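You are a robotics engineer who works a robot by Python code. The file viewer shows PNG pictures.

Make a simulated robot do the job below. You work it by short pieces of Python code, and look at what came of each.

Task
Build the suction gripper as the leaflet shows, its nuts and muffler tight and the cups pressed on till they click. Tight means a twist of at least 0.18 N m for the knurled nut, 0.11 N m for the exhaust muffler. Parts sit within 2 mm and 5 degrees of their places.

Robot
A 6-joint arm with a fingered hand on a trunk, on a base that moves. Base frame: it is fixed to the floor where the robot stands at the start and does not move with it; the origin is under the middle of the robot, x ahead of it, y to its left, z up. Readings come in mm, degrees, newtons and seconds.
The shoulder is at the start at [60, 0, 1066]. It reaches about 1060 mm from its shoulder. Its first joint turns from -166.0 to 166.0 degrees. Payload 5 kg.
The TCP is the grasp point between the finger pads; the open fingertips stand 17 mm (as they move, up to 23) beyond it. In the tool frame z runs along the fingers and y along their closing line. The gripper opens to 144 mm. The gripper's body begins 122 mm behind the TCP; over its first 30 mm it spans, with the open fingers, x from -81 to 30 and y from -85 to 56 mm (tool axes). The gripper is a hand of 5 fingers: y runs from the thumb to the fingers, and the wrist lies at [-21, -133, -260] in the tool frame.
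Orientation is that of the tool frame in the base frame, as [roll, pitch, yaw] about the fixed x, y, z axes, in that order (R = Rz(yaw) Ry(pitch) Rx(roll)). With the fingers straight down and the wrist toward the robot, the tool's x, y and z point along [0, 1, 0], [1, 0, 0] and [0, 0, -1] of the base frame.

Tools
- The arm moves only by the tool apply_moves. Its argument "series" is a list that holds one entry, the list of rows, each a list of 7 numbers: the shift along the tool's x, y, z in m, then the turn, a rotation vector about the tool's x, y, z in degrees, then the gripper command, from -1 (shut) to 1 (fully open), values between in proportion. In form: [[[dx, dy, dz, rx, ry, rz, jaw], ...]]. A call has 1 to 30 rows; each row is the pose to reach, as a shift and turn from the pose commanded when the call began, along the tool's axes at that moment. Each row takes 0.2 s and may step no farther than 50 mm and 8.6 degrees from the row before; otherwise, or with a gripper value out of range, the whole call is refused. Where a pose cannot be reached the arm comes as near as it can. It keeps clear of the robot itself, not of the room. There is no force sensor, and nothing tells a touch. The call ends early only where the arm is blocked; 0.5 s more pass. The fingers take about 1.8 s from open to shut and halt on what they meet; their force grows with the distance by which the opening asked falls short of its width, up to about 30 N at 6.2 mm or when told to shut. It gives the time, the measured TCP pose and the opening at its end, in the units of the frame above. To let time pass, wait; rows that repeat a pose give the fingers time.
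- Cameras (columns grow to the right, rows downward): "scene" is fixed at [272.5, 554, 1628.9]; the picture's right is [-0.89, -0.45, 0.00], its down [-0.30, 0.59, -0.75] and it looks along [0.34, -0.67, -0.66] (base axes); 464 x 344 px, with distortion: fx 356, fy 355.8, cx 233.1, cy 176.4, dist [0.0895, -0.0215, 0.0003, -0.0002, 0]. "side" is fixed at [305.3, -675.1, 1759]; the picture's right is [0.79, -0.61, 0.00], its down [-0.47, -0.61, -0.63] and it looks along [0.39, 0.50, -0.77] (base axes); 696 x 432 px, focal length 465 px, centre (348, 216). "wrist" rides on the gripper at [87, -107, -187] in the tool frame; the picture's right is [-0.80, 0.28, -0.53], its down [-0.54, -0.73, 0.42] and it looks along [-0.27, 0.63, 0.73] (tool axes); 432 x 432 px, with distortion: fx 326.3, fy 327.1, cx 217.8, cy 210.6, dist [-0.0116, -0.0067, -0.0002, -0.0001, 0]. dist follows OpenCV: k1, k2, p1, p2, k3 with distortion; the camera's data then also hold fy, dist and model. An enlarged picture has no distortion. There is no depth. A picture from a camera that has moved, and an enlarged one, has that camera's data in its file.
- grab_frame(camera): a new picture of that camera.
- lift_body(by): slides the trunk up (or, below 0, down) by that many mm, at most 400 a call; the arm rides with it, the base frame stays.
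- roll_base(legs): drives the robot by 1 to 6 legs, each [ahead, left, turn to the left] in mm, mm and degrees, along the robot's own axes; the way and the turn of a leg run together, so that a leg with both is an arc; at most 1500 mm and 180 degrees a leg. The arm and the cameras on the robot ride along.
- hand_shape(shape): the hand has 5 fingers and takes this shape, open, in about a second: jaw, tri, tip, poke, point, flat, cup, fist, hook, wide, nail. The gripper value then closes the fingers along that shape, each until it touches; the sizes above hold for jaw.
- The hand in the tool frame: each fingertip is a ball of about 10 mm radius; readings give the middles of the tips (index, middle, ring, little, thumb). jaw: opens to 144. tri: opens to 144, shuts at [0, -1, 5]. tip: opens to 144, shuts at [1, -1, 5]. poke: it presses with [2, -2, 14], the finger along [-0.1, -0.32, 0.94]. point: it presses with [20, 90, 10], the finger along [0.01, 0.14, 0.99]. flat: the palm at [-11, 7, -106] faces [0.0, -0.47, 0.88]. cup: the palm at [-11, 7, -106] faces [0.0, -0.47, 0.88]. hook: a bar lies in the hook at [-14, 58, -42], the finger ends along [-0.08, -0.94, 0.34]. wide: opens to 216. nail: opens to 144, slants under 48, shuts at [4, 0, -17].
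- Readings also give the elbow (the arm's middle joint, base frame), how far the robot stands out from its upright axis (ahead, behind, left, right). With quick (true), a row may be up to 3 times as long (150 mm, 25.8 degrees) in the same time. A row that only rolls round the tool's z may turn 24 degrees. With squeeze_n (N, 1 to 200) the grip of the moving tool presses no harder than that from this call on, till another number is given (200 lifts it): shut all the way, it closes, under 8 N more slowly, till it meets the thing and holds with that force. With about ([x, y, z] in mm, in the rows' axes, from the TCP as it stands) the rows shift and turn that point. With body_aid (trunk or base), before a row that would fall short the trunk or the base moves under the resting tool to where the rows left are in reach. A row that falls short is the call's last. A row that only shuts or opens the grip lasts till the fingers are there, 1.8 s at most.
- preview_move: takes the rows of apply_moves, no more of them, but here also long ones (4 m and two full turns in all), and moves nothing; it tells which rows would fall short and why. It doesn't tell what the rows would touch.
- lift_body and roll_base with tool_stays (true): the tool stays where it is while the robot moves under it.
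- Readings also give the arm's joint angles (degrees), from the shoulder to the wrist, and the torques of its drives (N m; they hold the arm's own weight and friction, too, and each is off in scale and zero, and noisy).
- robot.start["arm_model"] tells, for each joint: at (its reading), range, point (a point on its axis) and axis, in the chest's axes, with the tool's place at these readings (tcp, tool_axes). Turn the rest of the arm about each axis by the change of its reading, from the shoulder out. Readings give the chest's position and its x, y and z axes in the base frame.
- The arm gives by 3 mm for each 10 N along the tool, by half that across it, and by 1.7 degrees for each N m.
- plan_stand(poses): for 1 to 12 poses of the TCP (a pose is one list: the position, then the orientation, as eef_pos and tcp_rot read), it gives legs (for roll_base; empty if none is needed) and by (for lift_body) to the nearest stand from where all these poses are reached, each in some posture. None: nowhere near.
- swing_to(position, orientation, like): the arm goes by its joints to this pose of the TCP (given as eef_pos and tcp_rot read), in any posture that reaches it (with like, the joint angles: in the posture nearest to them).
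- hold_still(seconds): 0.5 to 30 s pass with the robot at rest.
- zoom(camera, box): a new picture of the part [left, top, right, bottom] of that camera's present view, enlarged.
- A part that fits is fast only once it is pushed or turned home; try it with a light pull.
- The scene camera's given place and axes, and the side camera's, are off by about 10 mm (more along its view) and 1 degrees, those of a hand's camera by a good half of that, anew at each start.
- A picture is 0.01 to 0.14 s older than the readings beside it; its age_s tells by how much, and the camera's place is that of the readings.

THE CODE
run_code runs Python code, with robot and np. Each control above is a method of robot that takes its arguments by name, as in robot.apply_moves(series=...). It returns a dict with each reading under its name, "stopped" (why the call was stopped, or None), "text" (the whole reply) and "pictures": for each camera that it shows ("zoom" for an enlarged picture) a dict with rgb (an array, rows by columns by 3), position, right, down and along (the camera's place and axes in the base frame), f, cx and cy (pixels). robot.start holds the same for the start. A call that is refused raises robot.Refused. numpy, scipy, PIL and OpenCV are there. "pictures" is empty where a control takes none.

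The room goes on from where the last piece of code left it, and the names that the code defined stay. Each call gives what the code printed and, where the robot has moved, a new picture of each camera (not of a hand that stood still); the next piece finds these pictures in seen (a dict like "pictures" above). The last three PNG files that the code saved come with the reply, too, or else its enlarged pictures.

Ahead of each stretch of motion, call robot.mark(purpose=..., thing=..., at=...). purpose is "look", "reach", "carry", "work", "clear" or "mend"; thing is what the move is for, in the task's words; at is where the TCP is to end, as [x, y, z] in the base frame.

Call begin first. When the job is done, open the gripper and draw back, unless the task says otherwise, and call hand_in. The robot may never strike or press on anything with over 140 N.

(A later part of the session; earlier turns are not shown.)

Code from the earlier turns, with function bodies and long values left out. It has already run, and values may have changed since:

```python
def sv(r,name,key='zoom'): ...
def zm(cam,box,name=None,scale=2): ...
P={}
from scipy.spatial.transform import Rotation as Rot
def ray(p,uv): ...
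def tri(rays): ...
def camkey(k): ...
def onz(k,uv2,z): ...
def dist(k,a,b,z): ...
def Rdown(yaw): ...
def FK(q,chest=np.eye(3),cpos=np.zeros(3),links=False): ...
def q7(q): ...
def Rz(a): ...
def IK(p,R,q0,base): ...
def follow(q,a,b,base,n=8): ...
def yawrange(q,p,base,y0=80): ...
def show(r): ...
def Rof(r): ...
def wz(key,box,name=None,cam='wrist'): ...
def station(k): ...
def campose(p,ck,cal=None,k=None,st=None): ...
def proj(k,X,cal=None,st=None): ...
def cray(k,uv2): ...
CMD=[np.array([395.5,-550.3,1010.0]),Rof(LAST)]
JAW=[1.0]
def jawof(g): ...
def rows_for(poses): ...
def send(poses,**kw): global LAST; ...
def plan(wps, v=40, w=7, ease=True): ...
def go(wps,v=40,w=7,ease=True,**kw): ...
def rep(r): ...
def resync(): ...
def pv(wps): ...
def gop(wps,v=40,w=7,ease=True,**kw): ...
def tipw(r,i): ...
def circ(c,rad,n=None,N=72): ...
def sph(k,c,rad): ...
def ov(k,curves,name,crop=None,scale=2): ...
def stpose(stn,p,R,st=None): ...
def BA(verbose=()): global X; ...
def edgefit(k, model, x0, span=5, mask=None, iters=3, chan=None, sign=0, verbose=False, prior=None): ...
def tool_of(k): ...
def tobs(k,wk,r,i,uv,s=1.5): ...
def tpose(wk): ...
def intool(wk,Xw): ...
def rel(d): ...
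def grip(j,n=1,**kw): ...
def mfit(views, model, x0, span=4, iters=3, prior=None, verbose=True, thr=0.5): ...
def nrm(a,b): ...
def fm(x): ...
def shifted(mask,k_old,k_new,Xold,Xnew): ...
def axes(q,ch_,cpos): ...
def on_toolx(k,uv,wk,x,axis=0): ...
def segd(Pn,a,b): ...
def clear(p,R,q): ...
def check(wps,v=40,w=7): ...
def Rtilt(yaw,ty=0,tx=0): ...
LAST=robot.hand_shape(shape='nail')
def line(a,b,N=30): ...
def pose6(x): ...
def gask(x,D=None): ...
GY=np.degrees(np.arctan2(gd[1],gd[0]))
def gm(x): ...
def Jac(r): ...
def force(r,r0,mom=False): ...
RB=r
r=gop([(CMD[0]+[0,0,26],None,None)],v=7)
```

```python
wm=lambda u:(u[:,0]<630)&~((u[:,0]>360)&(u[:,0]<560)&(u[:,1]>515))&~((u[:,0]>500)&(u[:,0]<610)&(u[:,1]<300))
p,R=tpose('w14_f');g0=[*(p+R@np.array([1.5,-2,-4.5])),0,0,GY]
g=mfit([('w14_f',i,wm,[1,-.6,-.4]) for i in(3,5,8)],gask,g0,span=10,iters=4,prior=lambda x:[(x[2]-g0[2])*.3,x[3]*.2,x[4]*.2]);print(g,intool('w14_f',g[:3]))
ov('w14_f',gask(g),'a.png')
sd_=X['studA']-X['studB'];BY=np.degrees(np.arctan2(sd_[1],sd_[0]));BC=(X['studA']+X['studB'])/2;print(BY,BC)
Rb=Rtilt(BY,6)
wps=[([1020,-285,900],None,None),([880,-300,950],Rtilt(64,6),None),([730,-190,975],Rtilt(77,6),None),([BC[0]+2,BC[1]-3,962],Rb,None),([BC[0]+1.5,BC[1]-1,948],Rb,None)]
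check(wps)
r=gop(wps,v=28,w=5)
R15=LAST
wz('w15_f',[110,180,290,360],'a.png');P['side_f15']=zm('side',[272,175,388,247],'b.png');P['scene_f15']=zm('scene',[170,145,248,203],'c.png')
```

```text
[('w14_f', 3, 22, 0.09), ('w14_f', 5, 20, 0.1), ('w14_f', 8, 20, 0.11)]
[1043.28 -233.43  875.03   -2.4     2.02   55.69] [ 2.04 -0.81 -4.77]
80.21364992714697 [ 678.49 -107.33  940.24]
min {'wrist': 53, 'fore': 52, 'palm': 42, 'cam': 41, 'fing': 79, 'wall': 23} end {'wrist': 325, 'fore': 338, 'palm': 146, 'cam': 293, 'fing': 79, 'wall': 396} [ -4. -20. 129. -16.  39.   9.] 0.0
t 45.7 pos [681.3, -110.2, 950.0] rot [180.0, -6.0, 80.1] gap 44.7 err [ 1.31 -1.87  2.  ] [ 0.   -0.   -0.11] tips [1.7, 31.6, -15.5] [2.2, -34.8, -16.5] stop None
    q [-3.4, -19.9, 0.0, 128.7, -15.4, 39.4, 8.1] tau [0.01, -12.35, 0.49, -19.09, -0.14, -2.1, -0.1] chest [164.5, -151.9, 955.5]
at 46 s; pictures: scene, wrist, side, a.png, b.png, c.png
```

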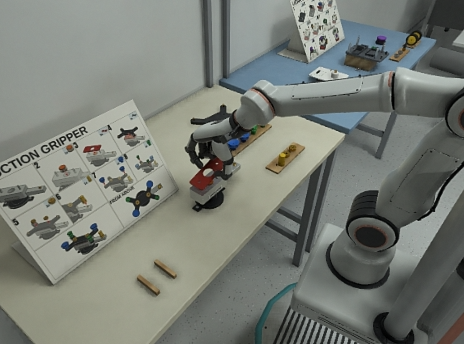

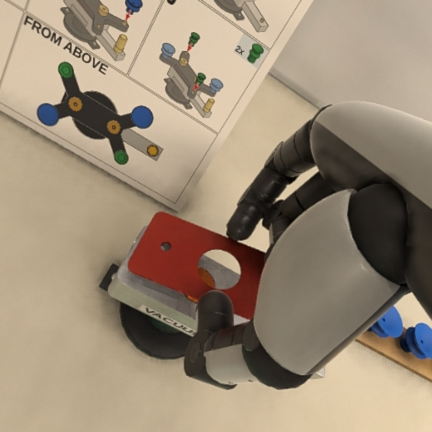

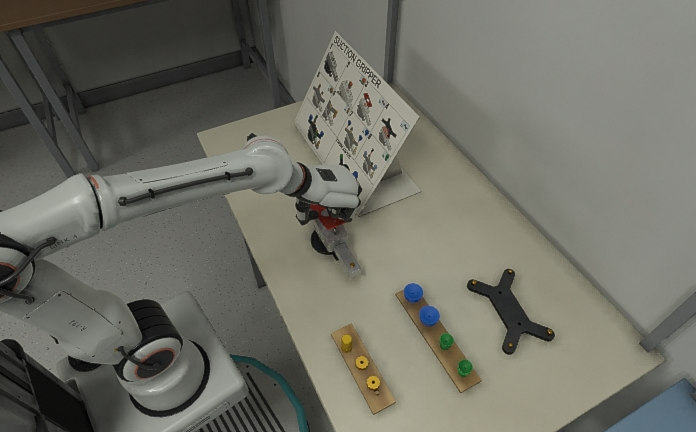

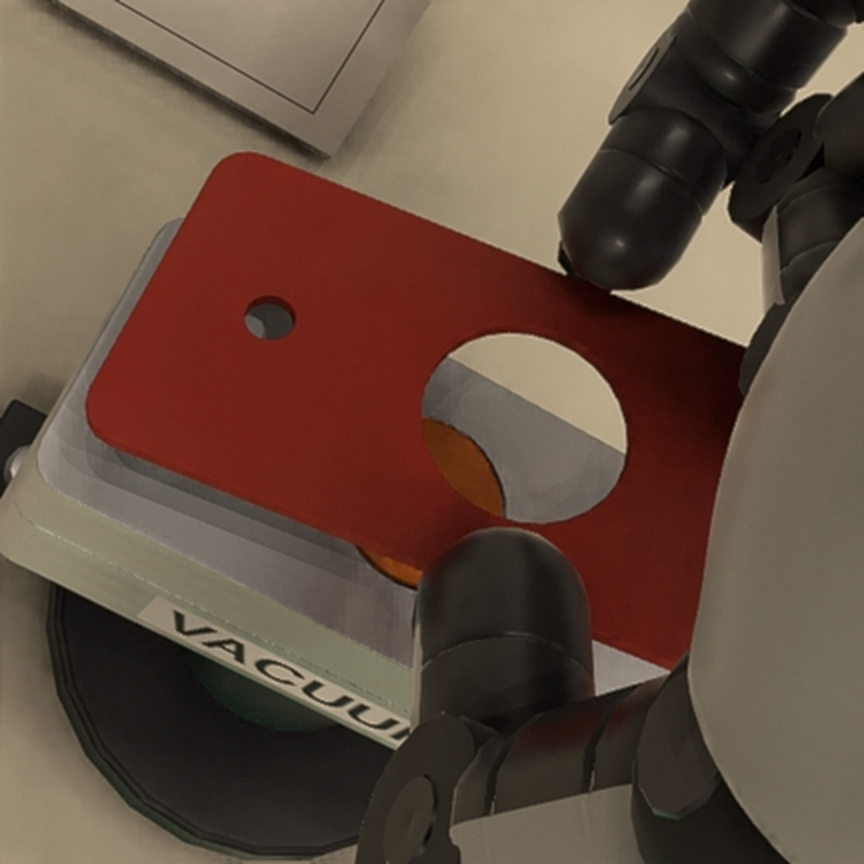

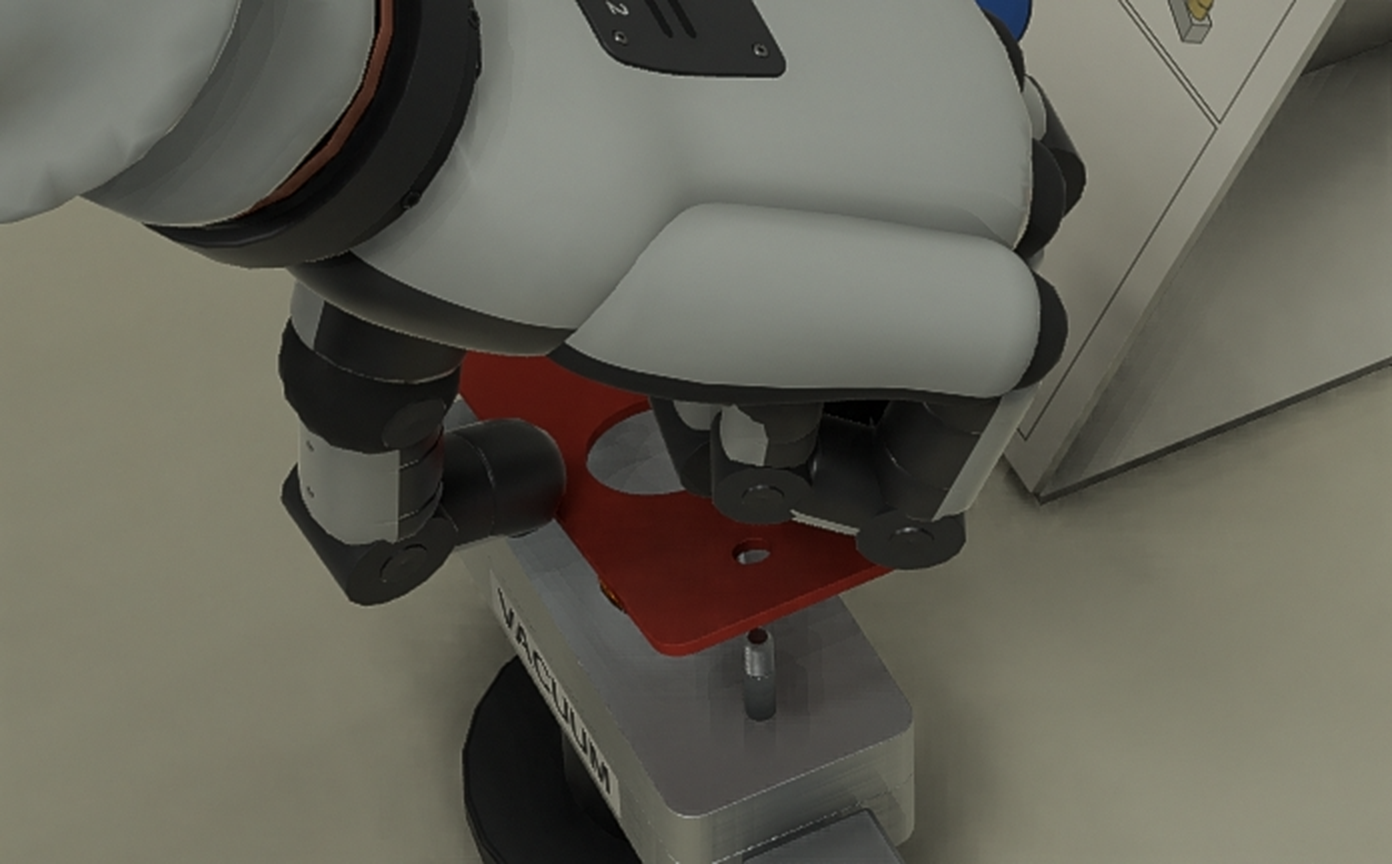

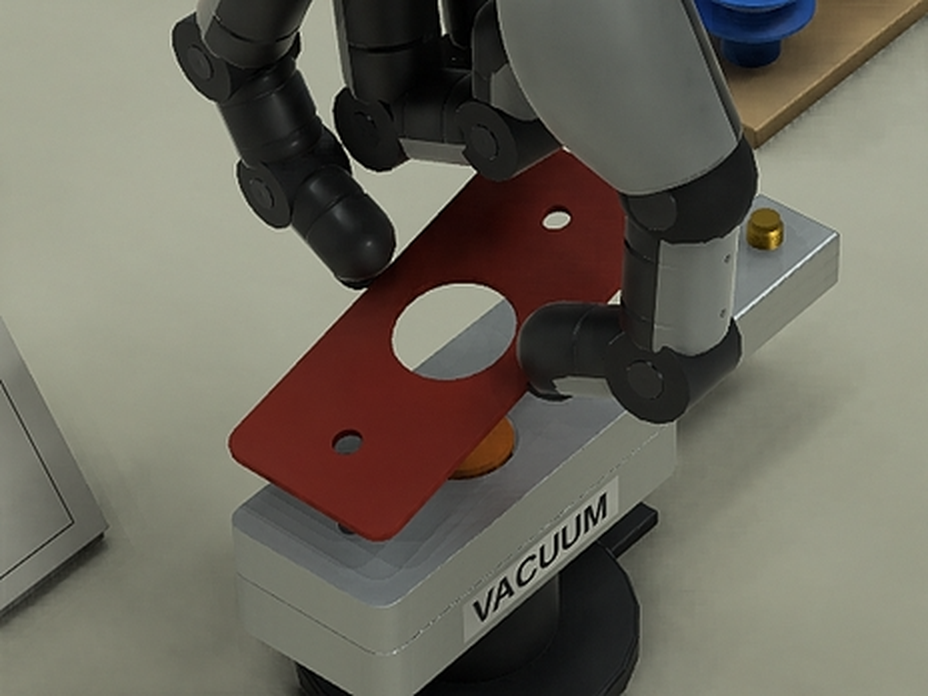

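```python
hA=tri([cray('scene_f15',(347,441)),cray('w15_f',(270,317))]);hB=tri([cray('scene_f15',(556,217)),cray('side_f15',(751.5,551))]);print(hA,hB,np.linalg.norm(hA[0]-hB[0]))
d=hA[0]-hB[0];g0=[*((hA[0]+hB[0])/2),0,-np.degrees(np.arcsin(d[2]/80)),np.degrees(np.arctan2(d[1],d[0]))];print(g0)
red=[1,-.6,-.4]
def gviews(n):
    return [('scene_f%d'%n,0,None),('scene_f%d'%n,1,None),('scene_f%d'%n,2,lambda u:u[:,0]<510,red),('scene_f%d'%n,3,lambda u:(u[:,0]<330)|((u[:,0]>400)&(u[:,0]<470)),red),('scene_f%d'%n,9,None,red),('scene_f%d'%n,8,lambda u:(u[:,0]<450),red),
     ('side_f%d'%n,1,None),('side_f%d'%n,2,lambda u:u[:,0]<645,red),('side_f%d'%n,10,lambda u:u[:,0]<860,red),('side_f%d'%n,8,lambda u:u[:,0]>570,red)]
g=mfit(gviews(15),gask,g0,span=3);print(g);G15=g
for k,n in[('scene_f15','a.png'),('side_f15','b.png'),('w15_f','c.png')]: ov(k,gask(g)+[circ(X['studA'],2),circ(X['studB'],2)],n)
c,R=pose6(g);print('holes',c+R@[40,0,-2.5],c+R@[-40,0,-2.5],'studs',X['studA'],X['studB'],intool('w15_f',c))
```

```text
(array([687.03, -69.79, 944.45]), [np.float64(0.84476615081622), np.float64(0.8447661508159089)]) (array([ 671.9 , -145.62,  964.38]), [np.float64(0.06377792312242596), np.float64(0.06377792312246951)]) 79.85044423079928
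[np.float64(679.463993599377), np.float64(-107.70826448725057), np.float64(954.4183308945496), 0, np.float64(14.42458659843295), np.float64(78.7180366095624)]
[('scene_f15', 0, 34, 0.18), ('scene_f15', 1, 20, 0.22), ('scene_f15', 2, 43, 0.19), ('scene_f15', 3, 25, 0.0), ('scene_f15', 9, 20, 0.23), ('scene_f15', 8, 7, 0.01), ('side_f15', 1, 31, 0.2), ('side_f15', 2, 27, 0.41), ('side_f15', 10, 17, 0.21), ('side_f15', 8, 13, 0.18)]
[ 678.83 -107.53  954.3    -1.05   14.46   79.6 ]
holes [685.75 -70.06 941.89] [ 671.77 -146.25  961.86] studs [685.29 -67.88 940.25] [ 671.68 -146.78  940.24] [ 2.24 -3.02 -3.83]
at 46 s; pictures: a.png, b.png, c.png
```

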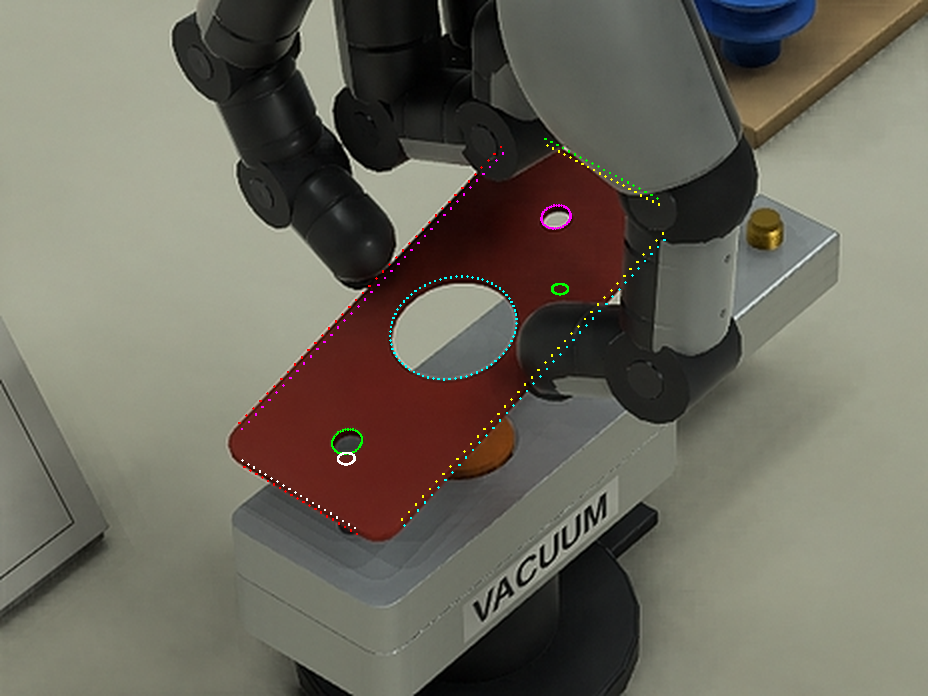

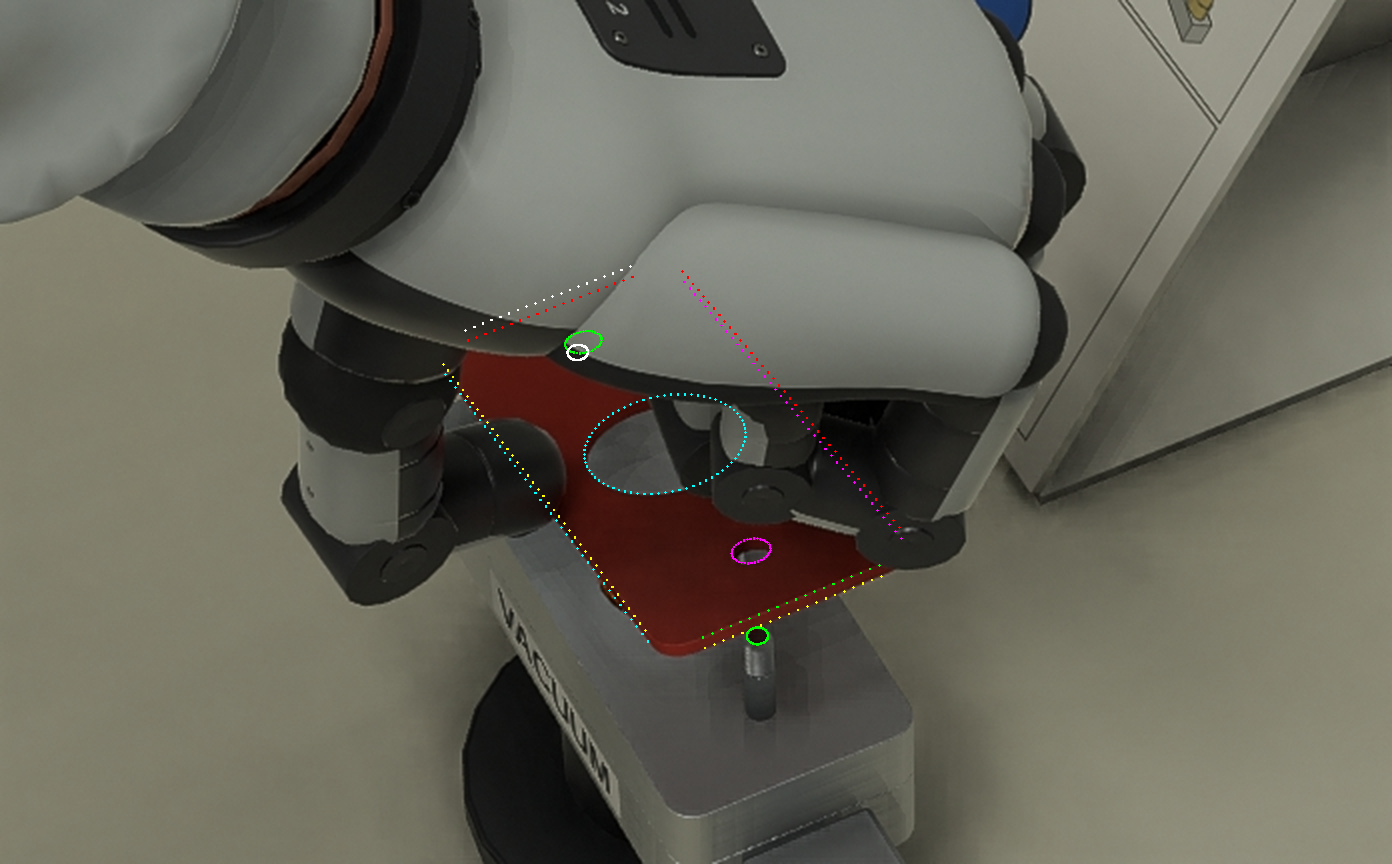

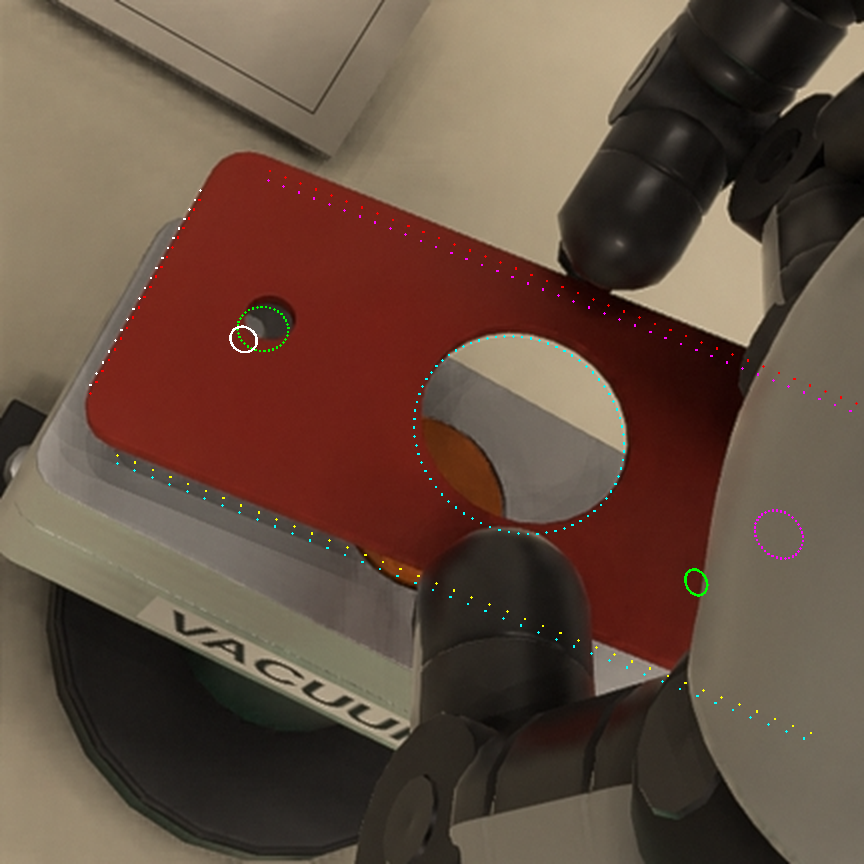

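```python
sa=mfit([('side_body',0,lambda u:u[:,1]<92),('scene_body',0,lambda u:u[:,1]<318)],lambda x:[circ(x[:3],1.9,N=24)],X['studA'],span=2,prior=lambda x:(x-X['studA'])*2);print(sa)
STA,STB=X['studA'].copy(),X['studB'].copy()
print(tri([cray('side_body',(505,91)),cray('scene_body',(264,317))]),tri([cray('side_body',(649,318)),cray('scene_body',(478,147))]),tri([cray('side_body',(510,149)),cray('scene_body',(268,385))]),tri([cray('side_body',(652,375)),cray('scene_body',(479,214))]))
def move_obj(c0,R0,c1,R1):
    dR=R1@R0.T;return c1+dR@(CMD[0]+OFFV-c0)-OFFV,dR@CMD[1]
OFFV=np.array([0.5,-0.5,1.5])   # true TCP minus commanded, roughly
c,R=pose6(G15)
R1=pose6([0,0,0,0,0.5,BY])[1]
p1,Rn=move_obj(c,R,np.array([BC[0],BC[1],948.0]),R1)
print(p1-CMD[0],np.degrees(Rot.from_matrix(CMD[1].T@Rn).as_rotvec()))
r=gop([(p1,Rn,None)],v=10,w=6)
wz('w16_f',[110,180,290,360]);P['side_f16']=zm('side',[272,175,388,247]);P['scene_f16']=zm('scene',[170,145,248,203])
g=np.array([BC[0],BC[1],948,0,0.5,BY])
for k,n in[('scene_f16','a.png'),('side_f16','b.png'),('w16_f','c.png')]: ov(k,gask(g)+[circ(X['studA'],2),circ(X['studB'],2)],n)
```

```text
[('side_body', 0, 13, 0.19), ('scene_body', 0, 14, 0.01)]
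[685.3  -67.93 940.48]
(array([685.16, -67.84, 940.2 ]), [np.float64(0.1247550299042166), np.float64(0.12475502990424753)]) (array([ 671.55, -146.87,  940.24]), [np.float64(0.11958276603414737), np.float64(0.11958276603417582)]) (array([685.26, -67.7 , 917.97]), [np.float64(0.0062732265444110005), np.float64(0.006273226544715738)]) (array([ 671.64, -146.79,  918.04]), [np.float64(0.003850623328362704), np.float64(0.0038506233283262035)])
[-0.22  1.41 -6.42] [ 1.01 13.97 -0.37]
t 47.7 pos [679.7, -107.4, 941.7] rot [-178.8, -19.9, 80.4] gap 44.7 err [-0.07 -0.48  0.12] [-0.03  0.24  0.01] tips [1.7, 31.6, -15.5] [2.2, -34.8, -16.5] stop None
    q [7.4, -19.1, 0.0, 131.7, 18.8, 38.0, -21.0] tau [-0.69, -12.26, 0.32, -18.54, 0.83, -1.41, -0.1] chest [164.5, -152.0, 955.5]
at 48 s; pictures: scene, wrist, side, a.png, b.png, c.png
```

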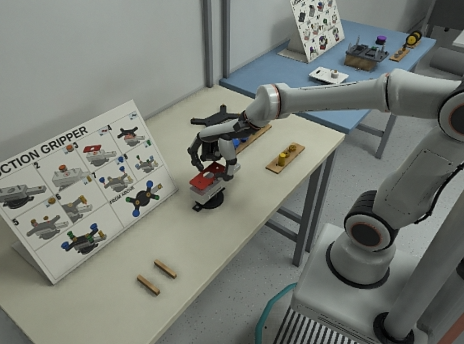

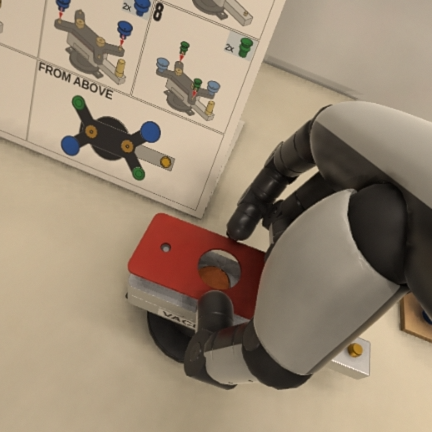

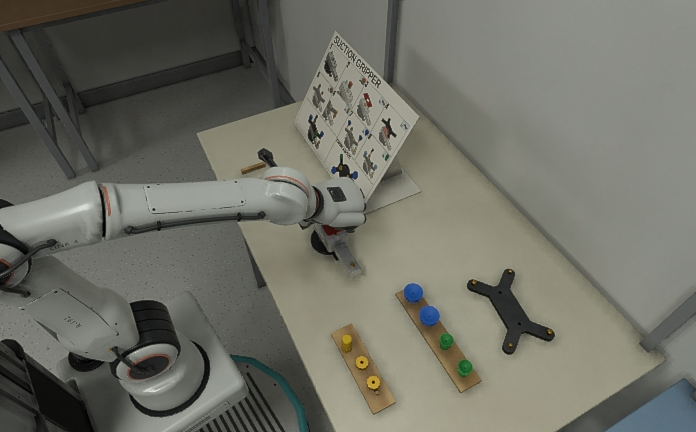

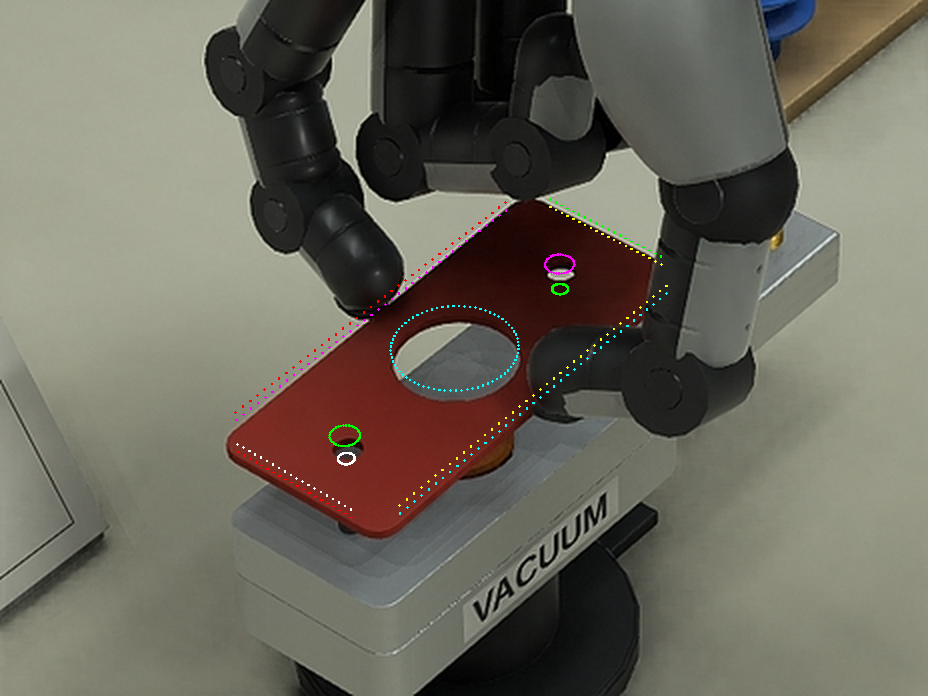

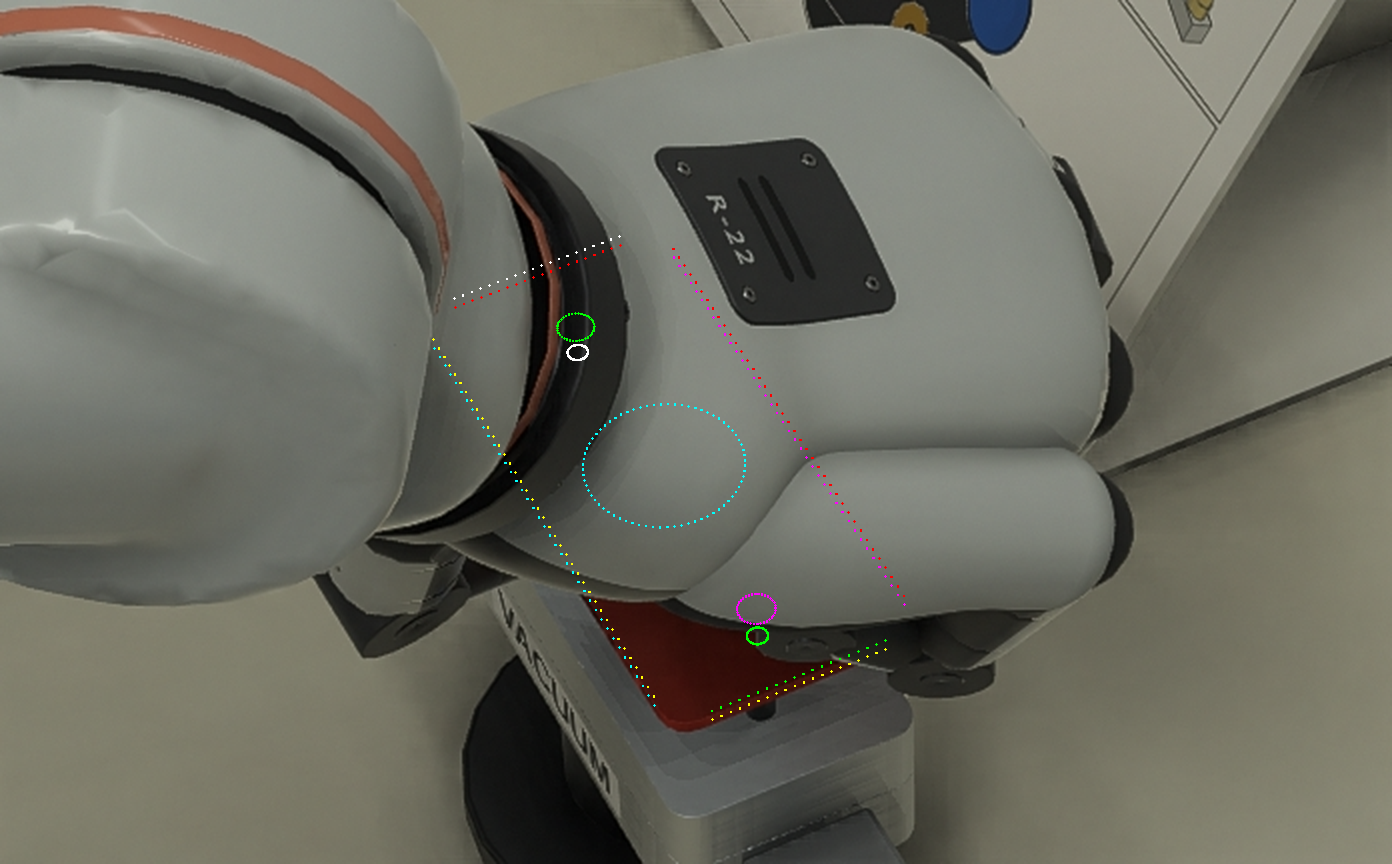

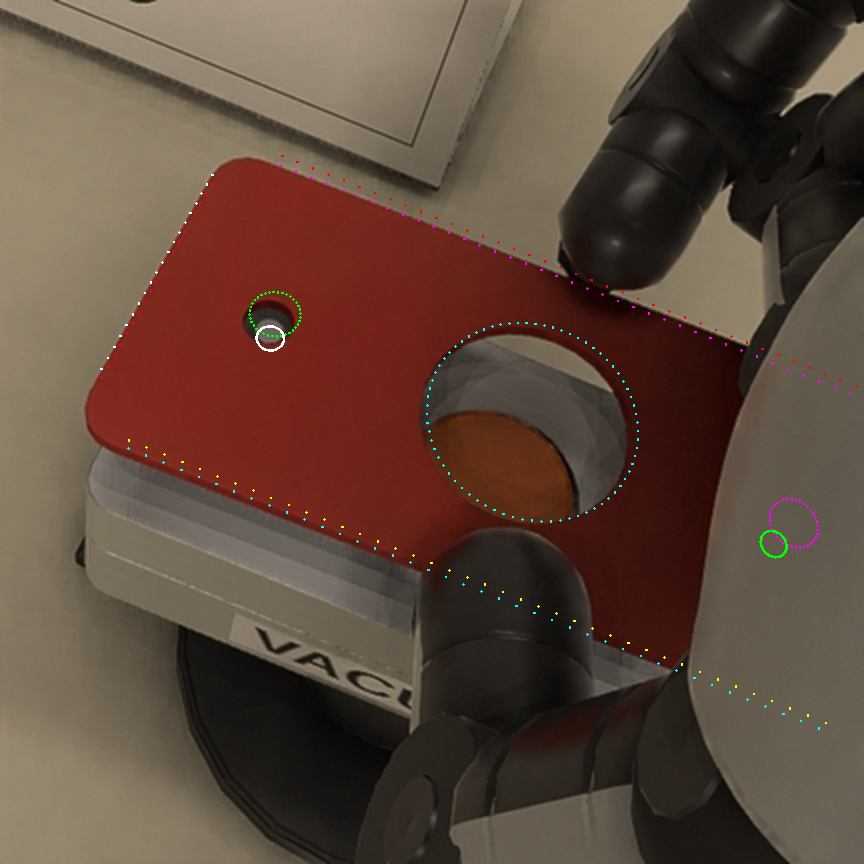

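```python
vs=[('scene_f16',0,lambda u:u[:,1]<450),('scene_f16',1,lambda u:u[:,1]>272),('scene_f16',2,lambda u:(u[:,1]>365),red),('scene_f16',3,lambda u:(u[:,0]<335)|((u[:,0]>405)&(u[:,0]<490)),red),('scene_f16',9,None,red),('scene_f16',8,lambda u:(u[:,0]<450),red),('scene_f16',6,lambda u:(u[:,0]<630),red),
     ('side_f16',10,lambda u:u[:,0]<835,red),('side_f16',8,lambda u:u[:,1]>605,red)]
g=mfit(vs,gask,[BC[0]-.5,BC[1],945.3,0,2,BY],span=4,iters=4);print(g);G16=g
c,R=pose6(g);print('holes',c+R@[40,0,-2.5],c+R@[-40,0,-2.5],'studs',STA,STB)
ov('scene_f16',gask(g)+[circ(STA,2),circ(STB,2)],'a.png',crop=[200,170,700,560],scale=4);ov('side_f16',gask(g),'b.png',crop=[540,560,940,780],scale=4)
```

```text
[('scene_f16', 0, 19, 0.02), ('scene_f16', 1, 17, 0.19), ('scene_f16', 2, 33, 0.01), ('scene_f16', 3, 27, 0.13), ('scene_f16', 9, 20, 0.17), ('scene_f16', 8, 7, 0.17), ('scene_f16', 6, 14, 0.72), ('side_f16', 10, 14, 0.16), ('side_f16', 8, 12, 0.2)]
[ 677.96 -106.99  945.33    0.29    1.65   80.6 ]
holes [684.46 -67.61 941.68] [ 671.4  -146.51  943.99] studs [685.29 -67.88 940.25] [ 671.68 -146.78  940.24]
at 48 s; pictures: a.png, b.png
```

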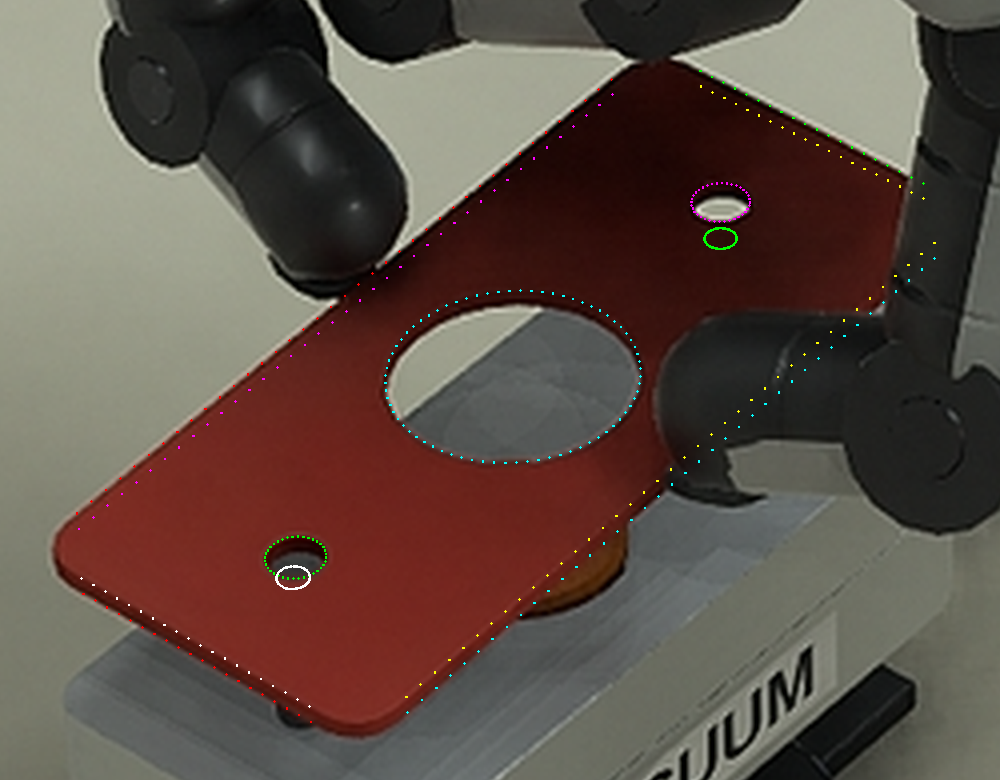

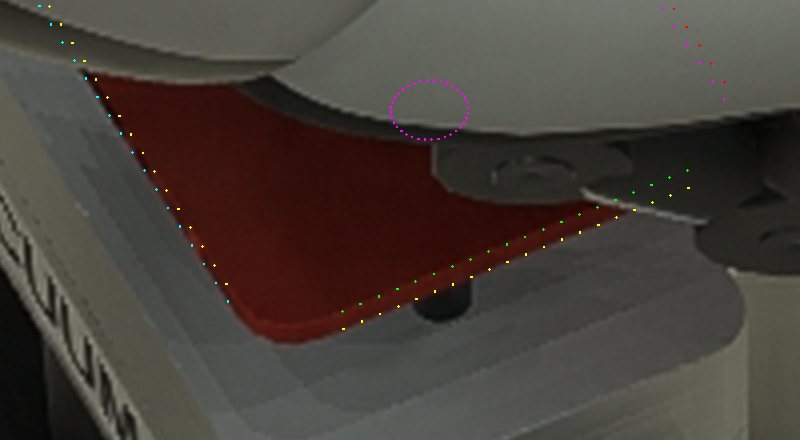

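```python
RB=LAST
Rn=Rz(-0.35)@CMD[1]
r=gop([(CMD[0]+[.55,-.27,-0.8],Rn,None),(CMD[0]+[.55,-.27,-4],Rn,None),(CMD[0]+[.55,-.27,-13],Rn,None)],v=2.5);print(force(r,RB))
wz('w17_f',[110,180,290,360],'b.png');P['scene_f17']=zm('scene',[170,145,248,203],'a.png')
```

```text
t 49.6 pos [679.9, -108.7, 928.1] rot [-179.2, -20.1, 80.2] gap 44.7 err [-0.42 -1.51 -0.48] [ 0.11 -0.17  0.03] tips [1.7, 31.6, -15.5] [2.2, -34.8, -16.5] stop None
    q [7.4, -18.7, 0.0, 133.3, 21.4, 35.4, -22.2] tau [-0.02, -13.01, 0.65, -17.96, 0.98, -1.4, -0.14] chest [164.6, -152.0, 955.5]
[ 0.88  0.41 -0.69]
at 50 s; pictures: scene, wrist, side, b.png, a.png
```

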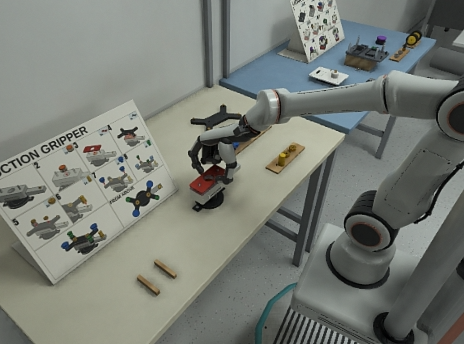

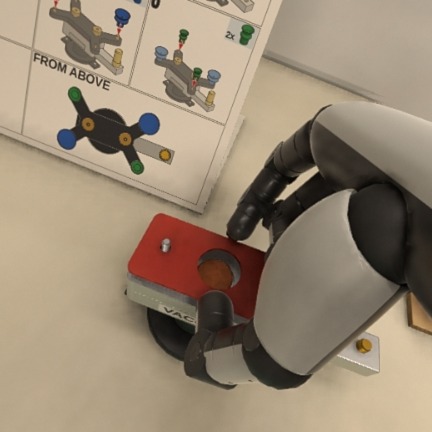

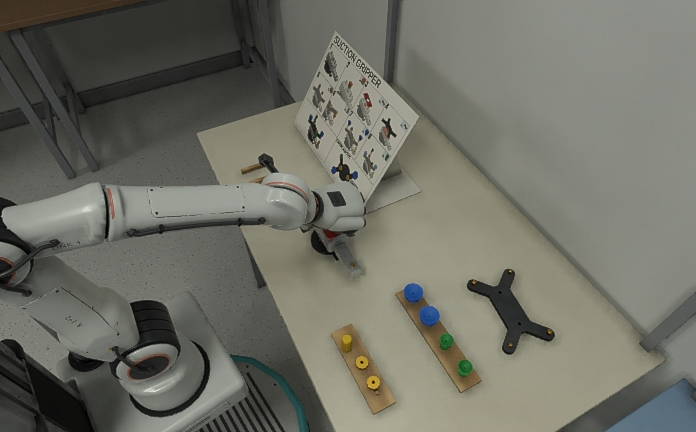

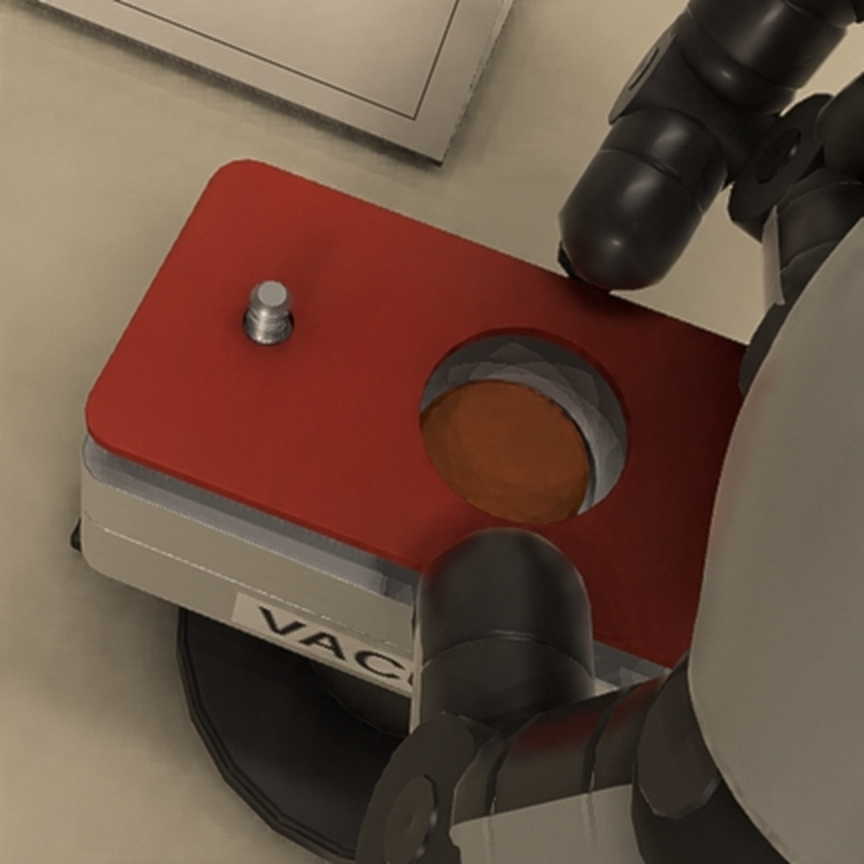

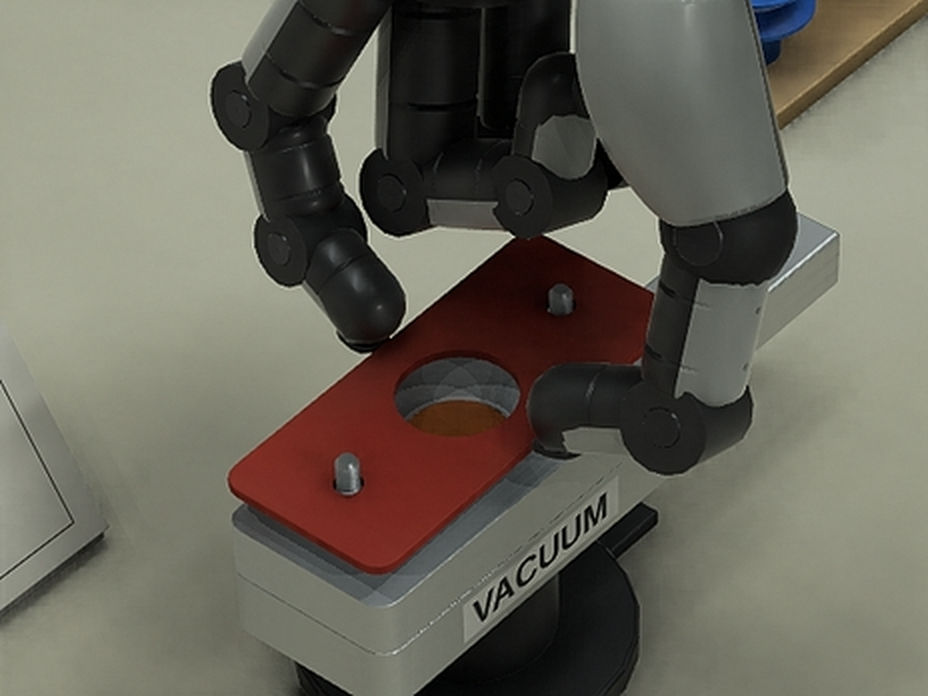

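```python
r=gop([(CMD[0]+[0,0,-9.5],None,None)],v=3.5);print(force(r,RB))
robot.mark(purpose='clear',thing='gasket',at=[690,-125,985])
r=grip(jawof(55))
r=gop([(CMD[0]+[0,-2,30],None,None),(CMD[0]+[15,-20,70],Rtilt(78,12),None)],v=25)
P['side_f18']=zm('side',[272,180,388,252],'b.png');P['scene_f18']=zm('scene',[170,150,248,208],'a.png')
```

```text
t 50.9 pos [680.7, -107.8, 919.7] rot [-179.2, -20.1, 80.2] gap 40.9 err [ 0.38 -0.61  0.62] [ 0.11 -0.17  0.03] tips [2.2, 29.5, -15.8] [2.6, -35.5, -17.1] stop None
    q [7.3, -17.9, 0.0, 134.2, 23.1, 33.8, -23.1] tau [-0.66, -12.83, 0.44, -18.01, 1.17, -1.42, -0.15] chest [164.4, -152.0, 955.5]
[-0.16 -0.5  -0.06]
t 52.4 pos [681.1, -107.6, 919.8] rot [-179.2, -20.1, 80.2] gap 55.5 err [ 0.78 -0.41  0.72] [ 0.11 -0.17  0.03] tips [0.8, 37.0, -10.1] [0.5, -39.4, -10.5] stop None
    q [7.3, -17.9, 0.0, 134.1, 23.1, 33.8, -23.1] tau [-0.66, -13.35, 0.73, -17.87, 0.84, -1.38, -0.06] chest [164.5, -152.0, 955.5]
t 54.2 pos [696.4, -128.4, 990.3] rot [180.0, -11.9, 77.8] gap 55.5 err [ 1.08 -1.21  1.22] [-0.1   0.02 -0.2 ] tips [0.8, 37.0, -10.1] [0.5, -39.4, -10.5] stop None
    q [3.3, -19.4, 0.0, 123.4, -4.2, 43.8, -3.1] tau [-0.86, -14.03, 0.33, -18.36, 0.16, -1.94, -0.07] chest [164.6, -152.0, 955.5]
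at 54 s; pictures: scene, wrist, side, b.png, a.png
```

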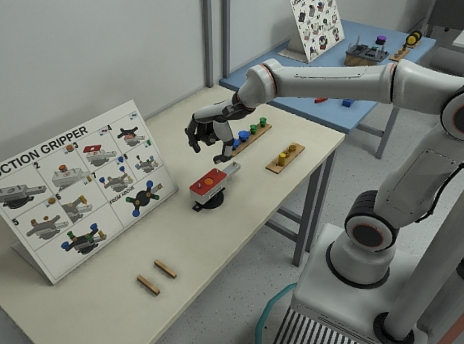

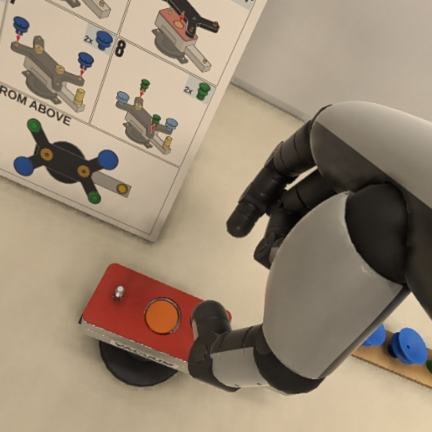

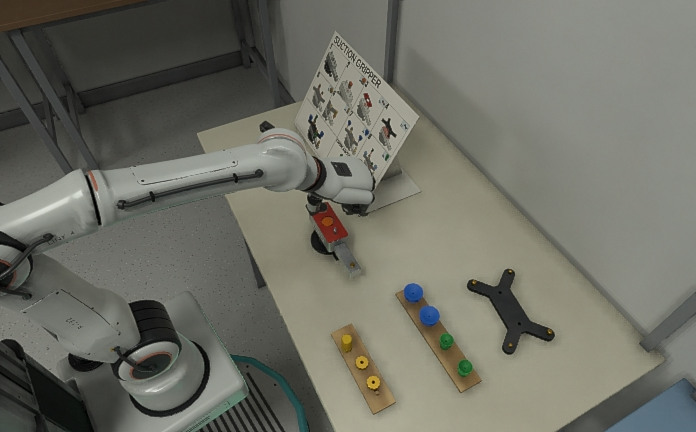

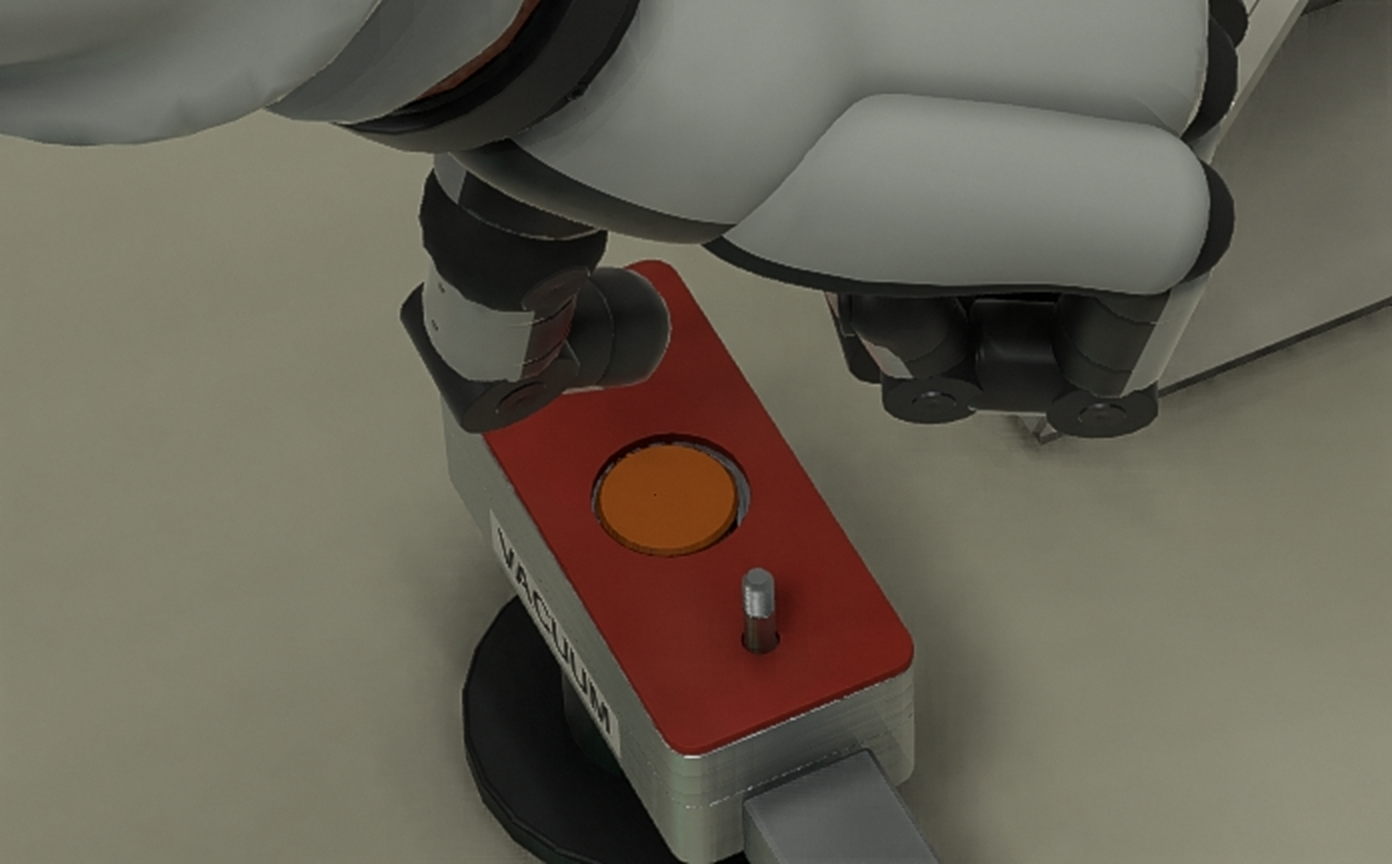

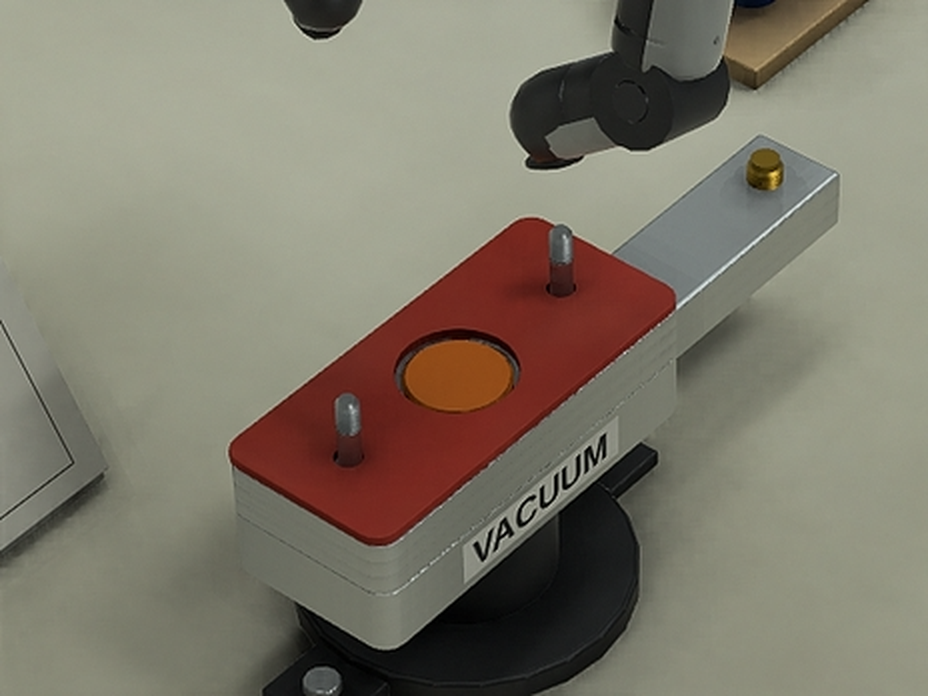

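```python
FC=(X['fhA']+X['fhB'])/2;fd=X['fhA']-X['fhB'];FY=np.degrees(np.arctan2(fd[1],fd[0]));print(FC,FY)
robot.mark(purpose='reach',thing='frame',at=[879,-500,866])
LAST=robot.hand_shape(shape='tri');JAW[0]=1.0;rep(LAST)
tp=FC+Rdown(FY)@np.array([2.5,1.5,0])
r=gop([([810,-350,965],Rtilt(74,4),jawof(72)),([tp[0]-4,tp[1]+8,912],FY,None),([tp[0],tp[1],886],FY,None)],v=35)
R19=LAST;print(R19['fingertips'])
wz('w19_f',[60,150,300,390],'a.png');P['side_f19']=zm('side',[440,255,580,360],'b.png');P['scene_f19']=zm('scene',[178,88,256,146],'c.png')
```

```text
[ 879.   -501.44  859.76] 70.9692398361902
t 55.1 pos [696.1, -128.4, 990.1] rot [179.9, -11.9, 77.8] gap 134.6 err [ 0.78 -1.21  1.02] [-0.12 -0.07 -0.22] tips [10.8, 79.6, 5.5] [-0.2, -82.4, 2.5] stop None
    q [3.3, -19.4, 0.0, 123.5, -4.2, 43.7, -3.1] tau [0.28, -13.66, 0.24, -19.13, 0.24, -1.96, -0.1] chest [164.5, -152.0, 955.5]
t 59.2 pos [885.0, -500.5, 888.2] rot [-179.9, -0.2, 71.1] gap 71.4 err [ 3.77 -0.94  2.2 ] [0.22 0.03 0.13] tips [11.3, 45.8, 6.0] [-0.7, -48.8, 4.9] stop None
    q [31.3, 31.2, 0.0, 76.7, 2.2, 42.5, -31.9] tau [-0.6, -35.73, 0.05, -18.38, 0.53, -1.7, 0.0] chest [164.5, -152.0, 955.1]
[[11.3, 45.8, 6.0], [-11.8, 46.1, 6.4], [-35.3, -9.9, -77.8], [-52.1, -10.9, -88.2], [-0.7, -48.8, 4.9]]
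at 59 s; pictures: scene, wrist, side, a.png, b.png, c.png
```

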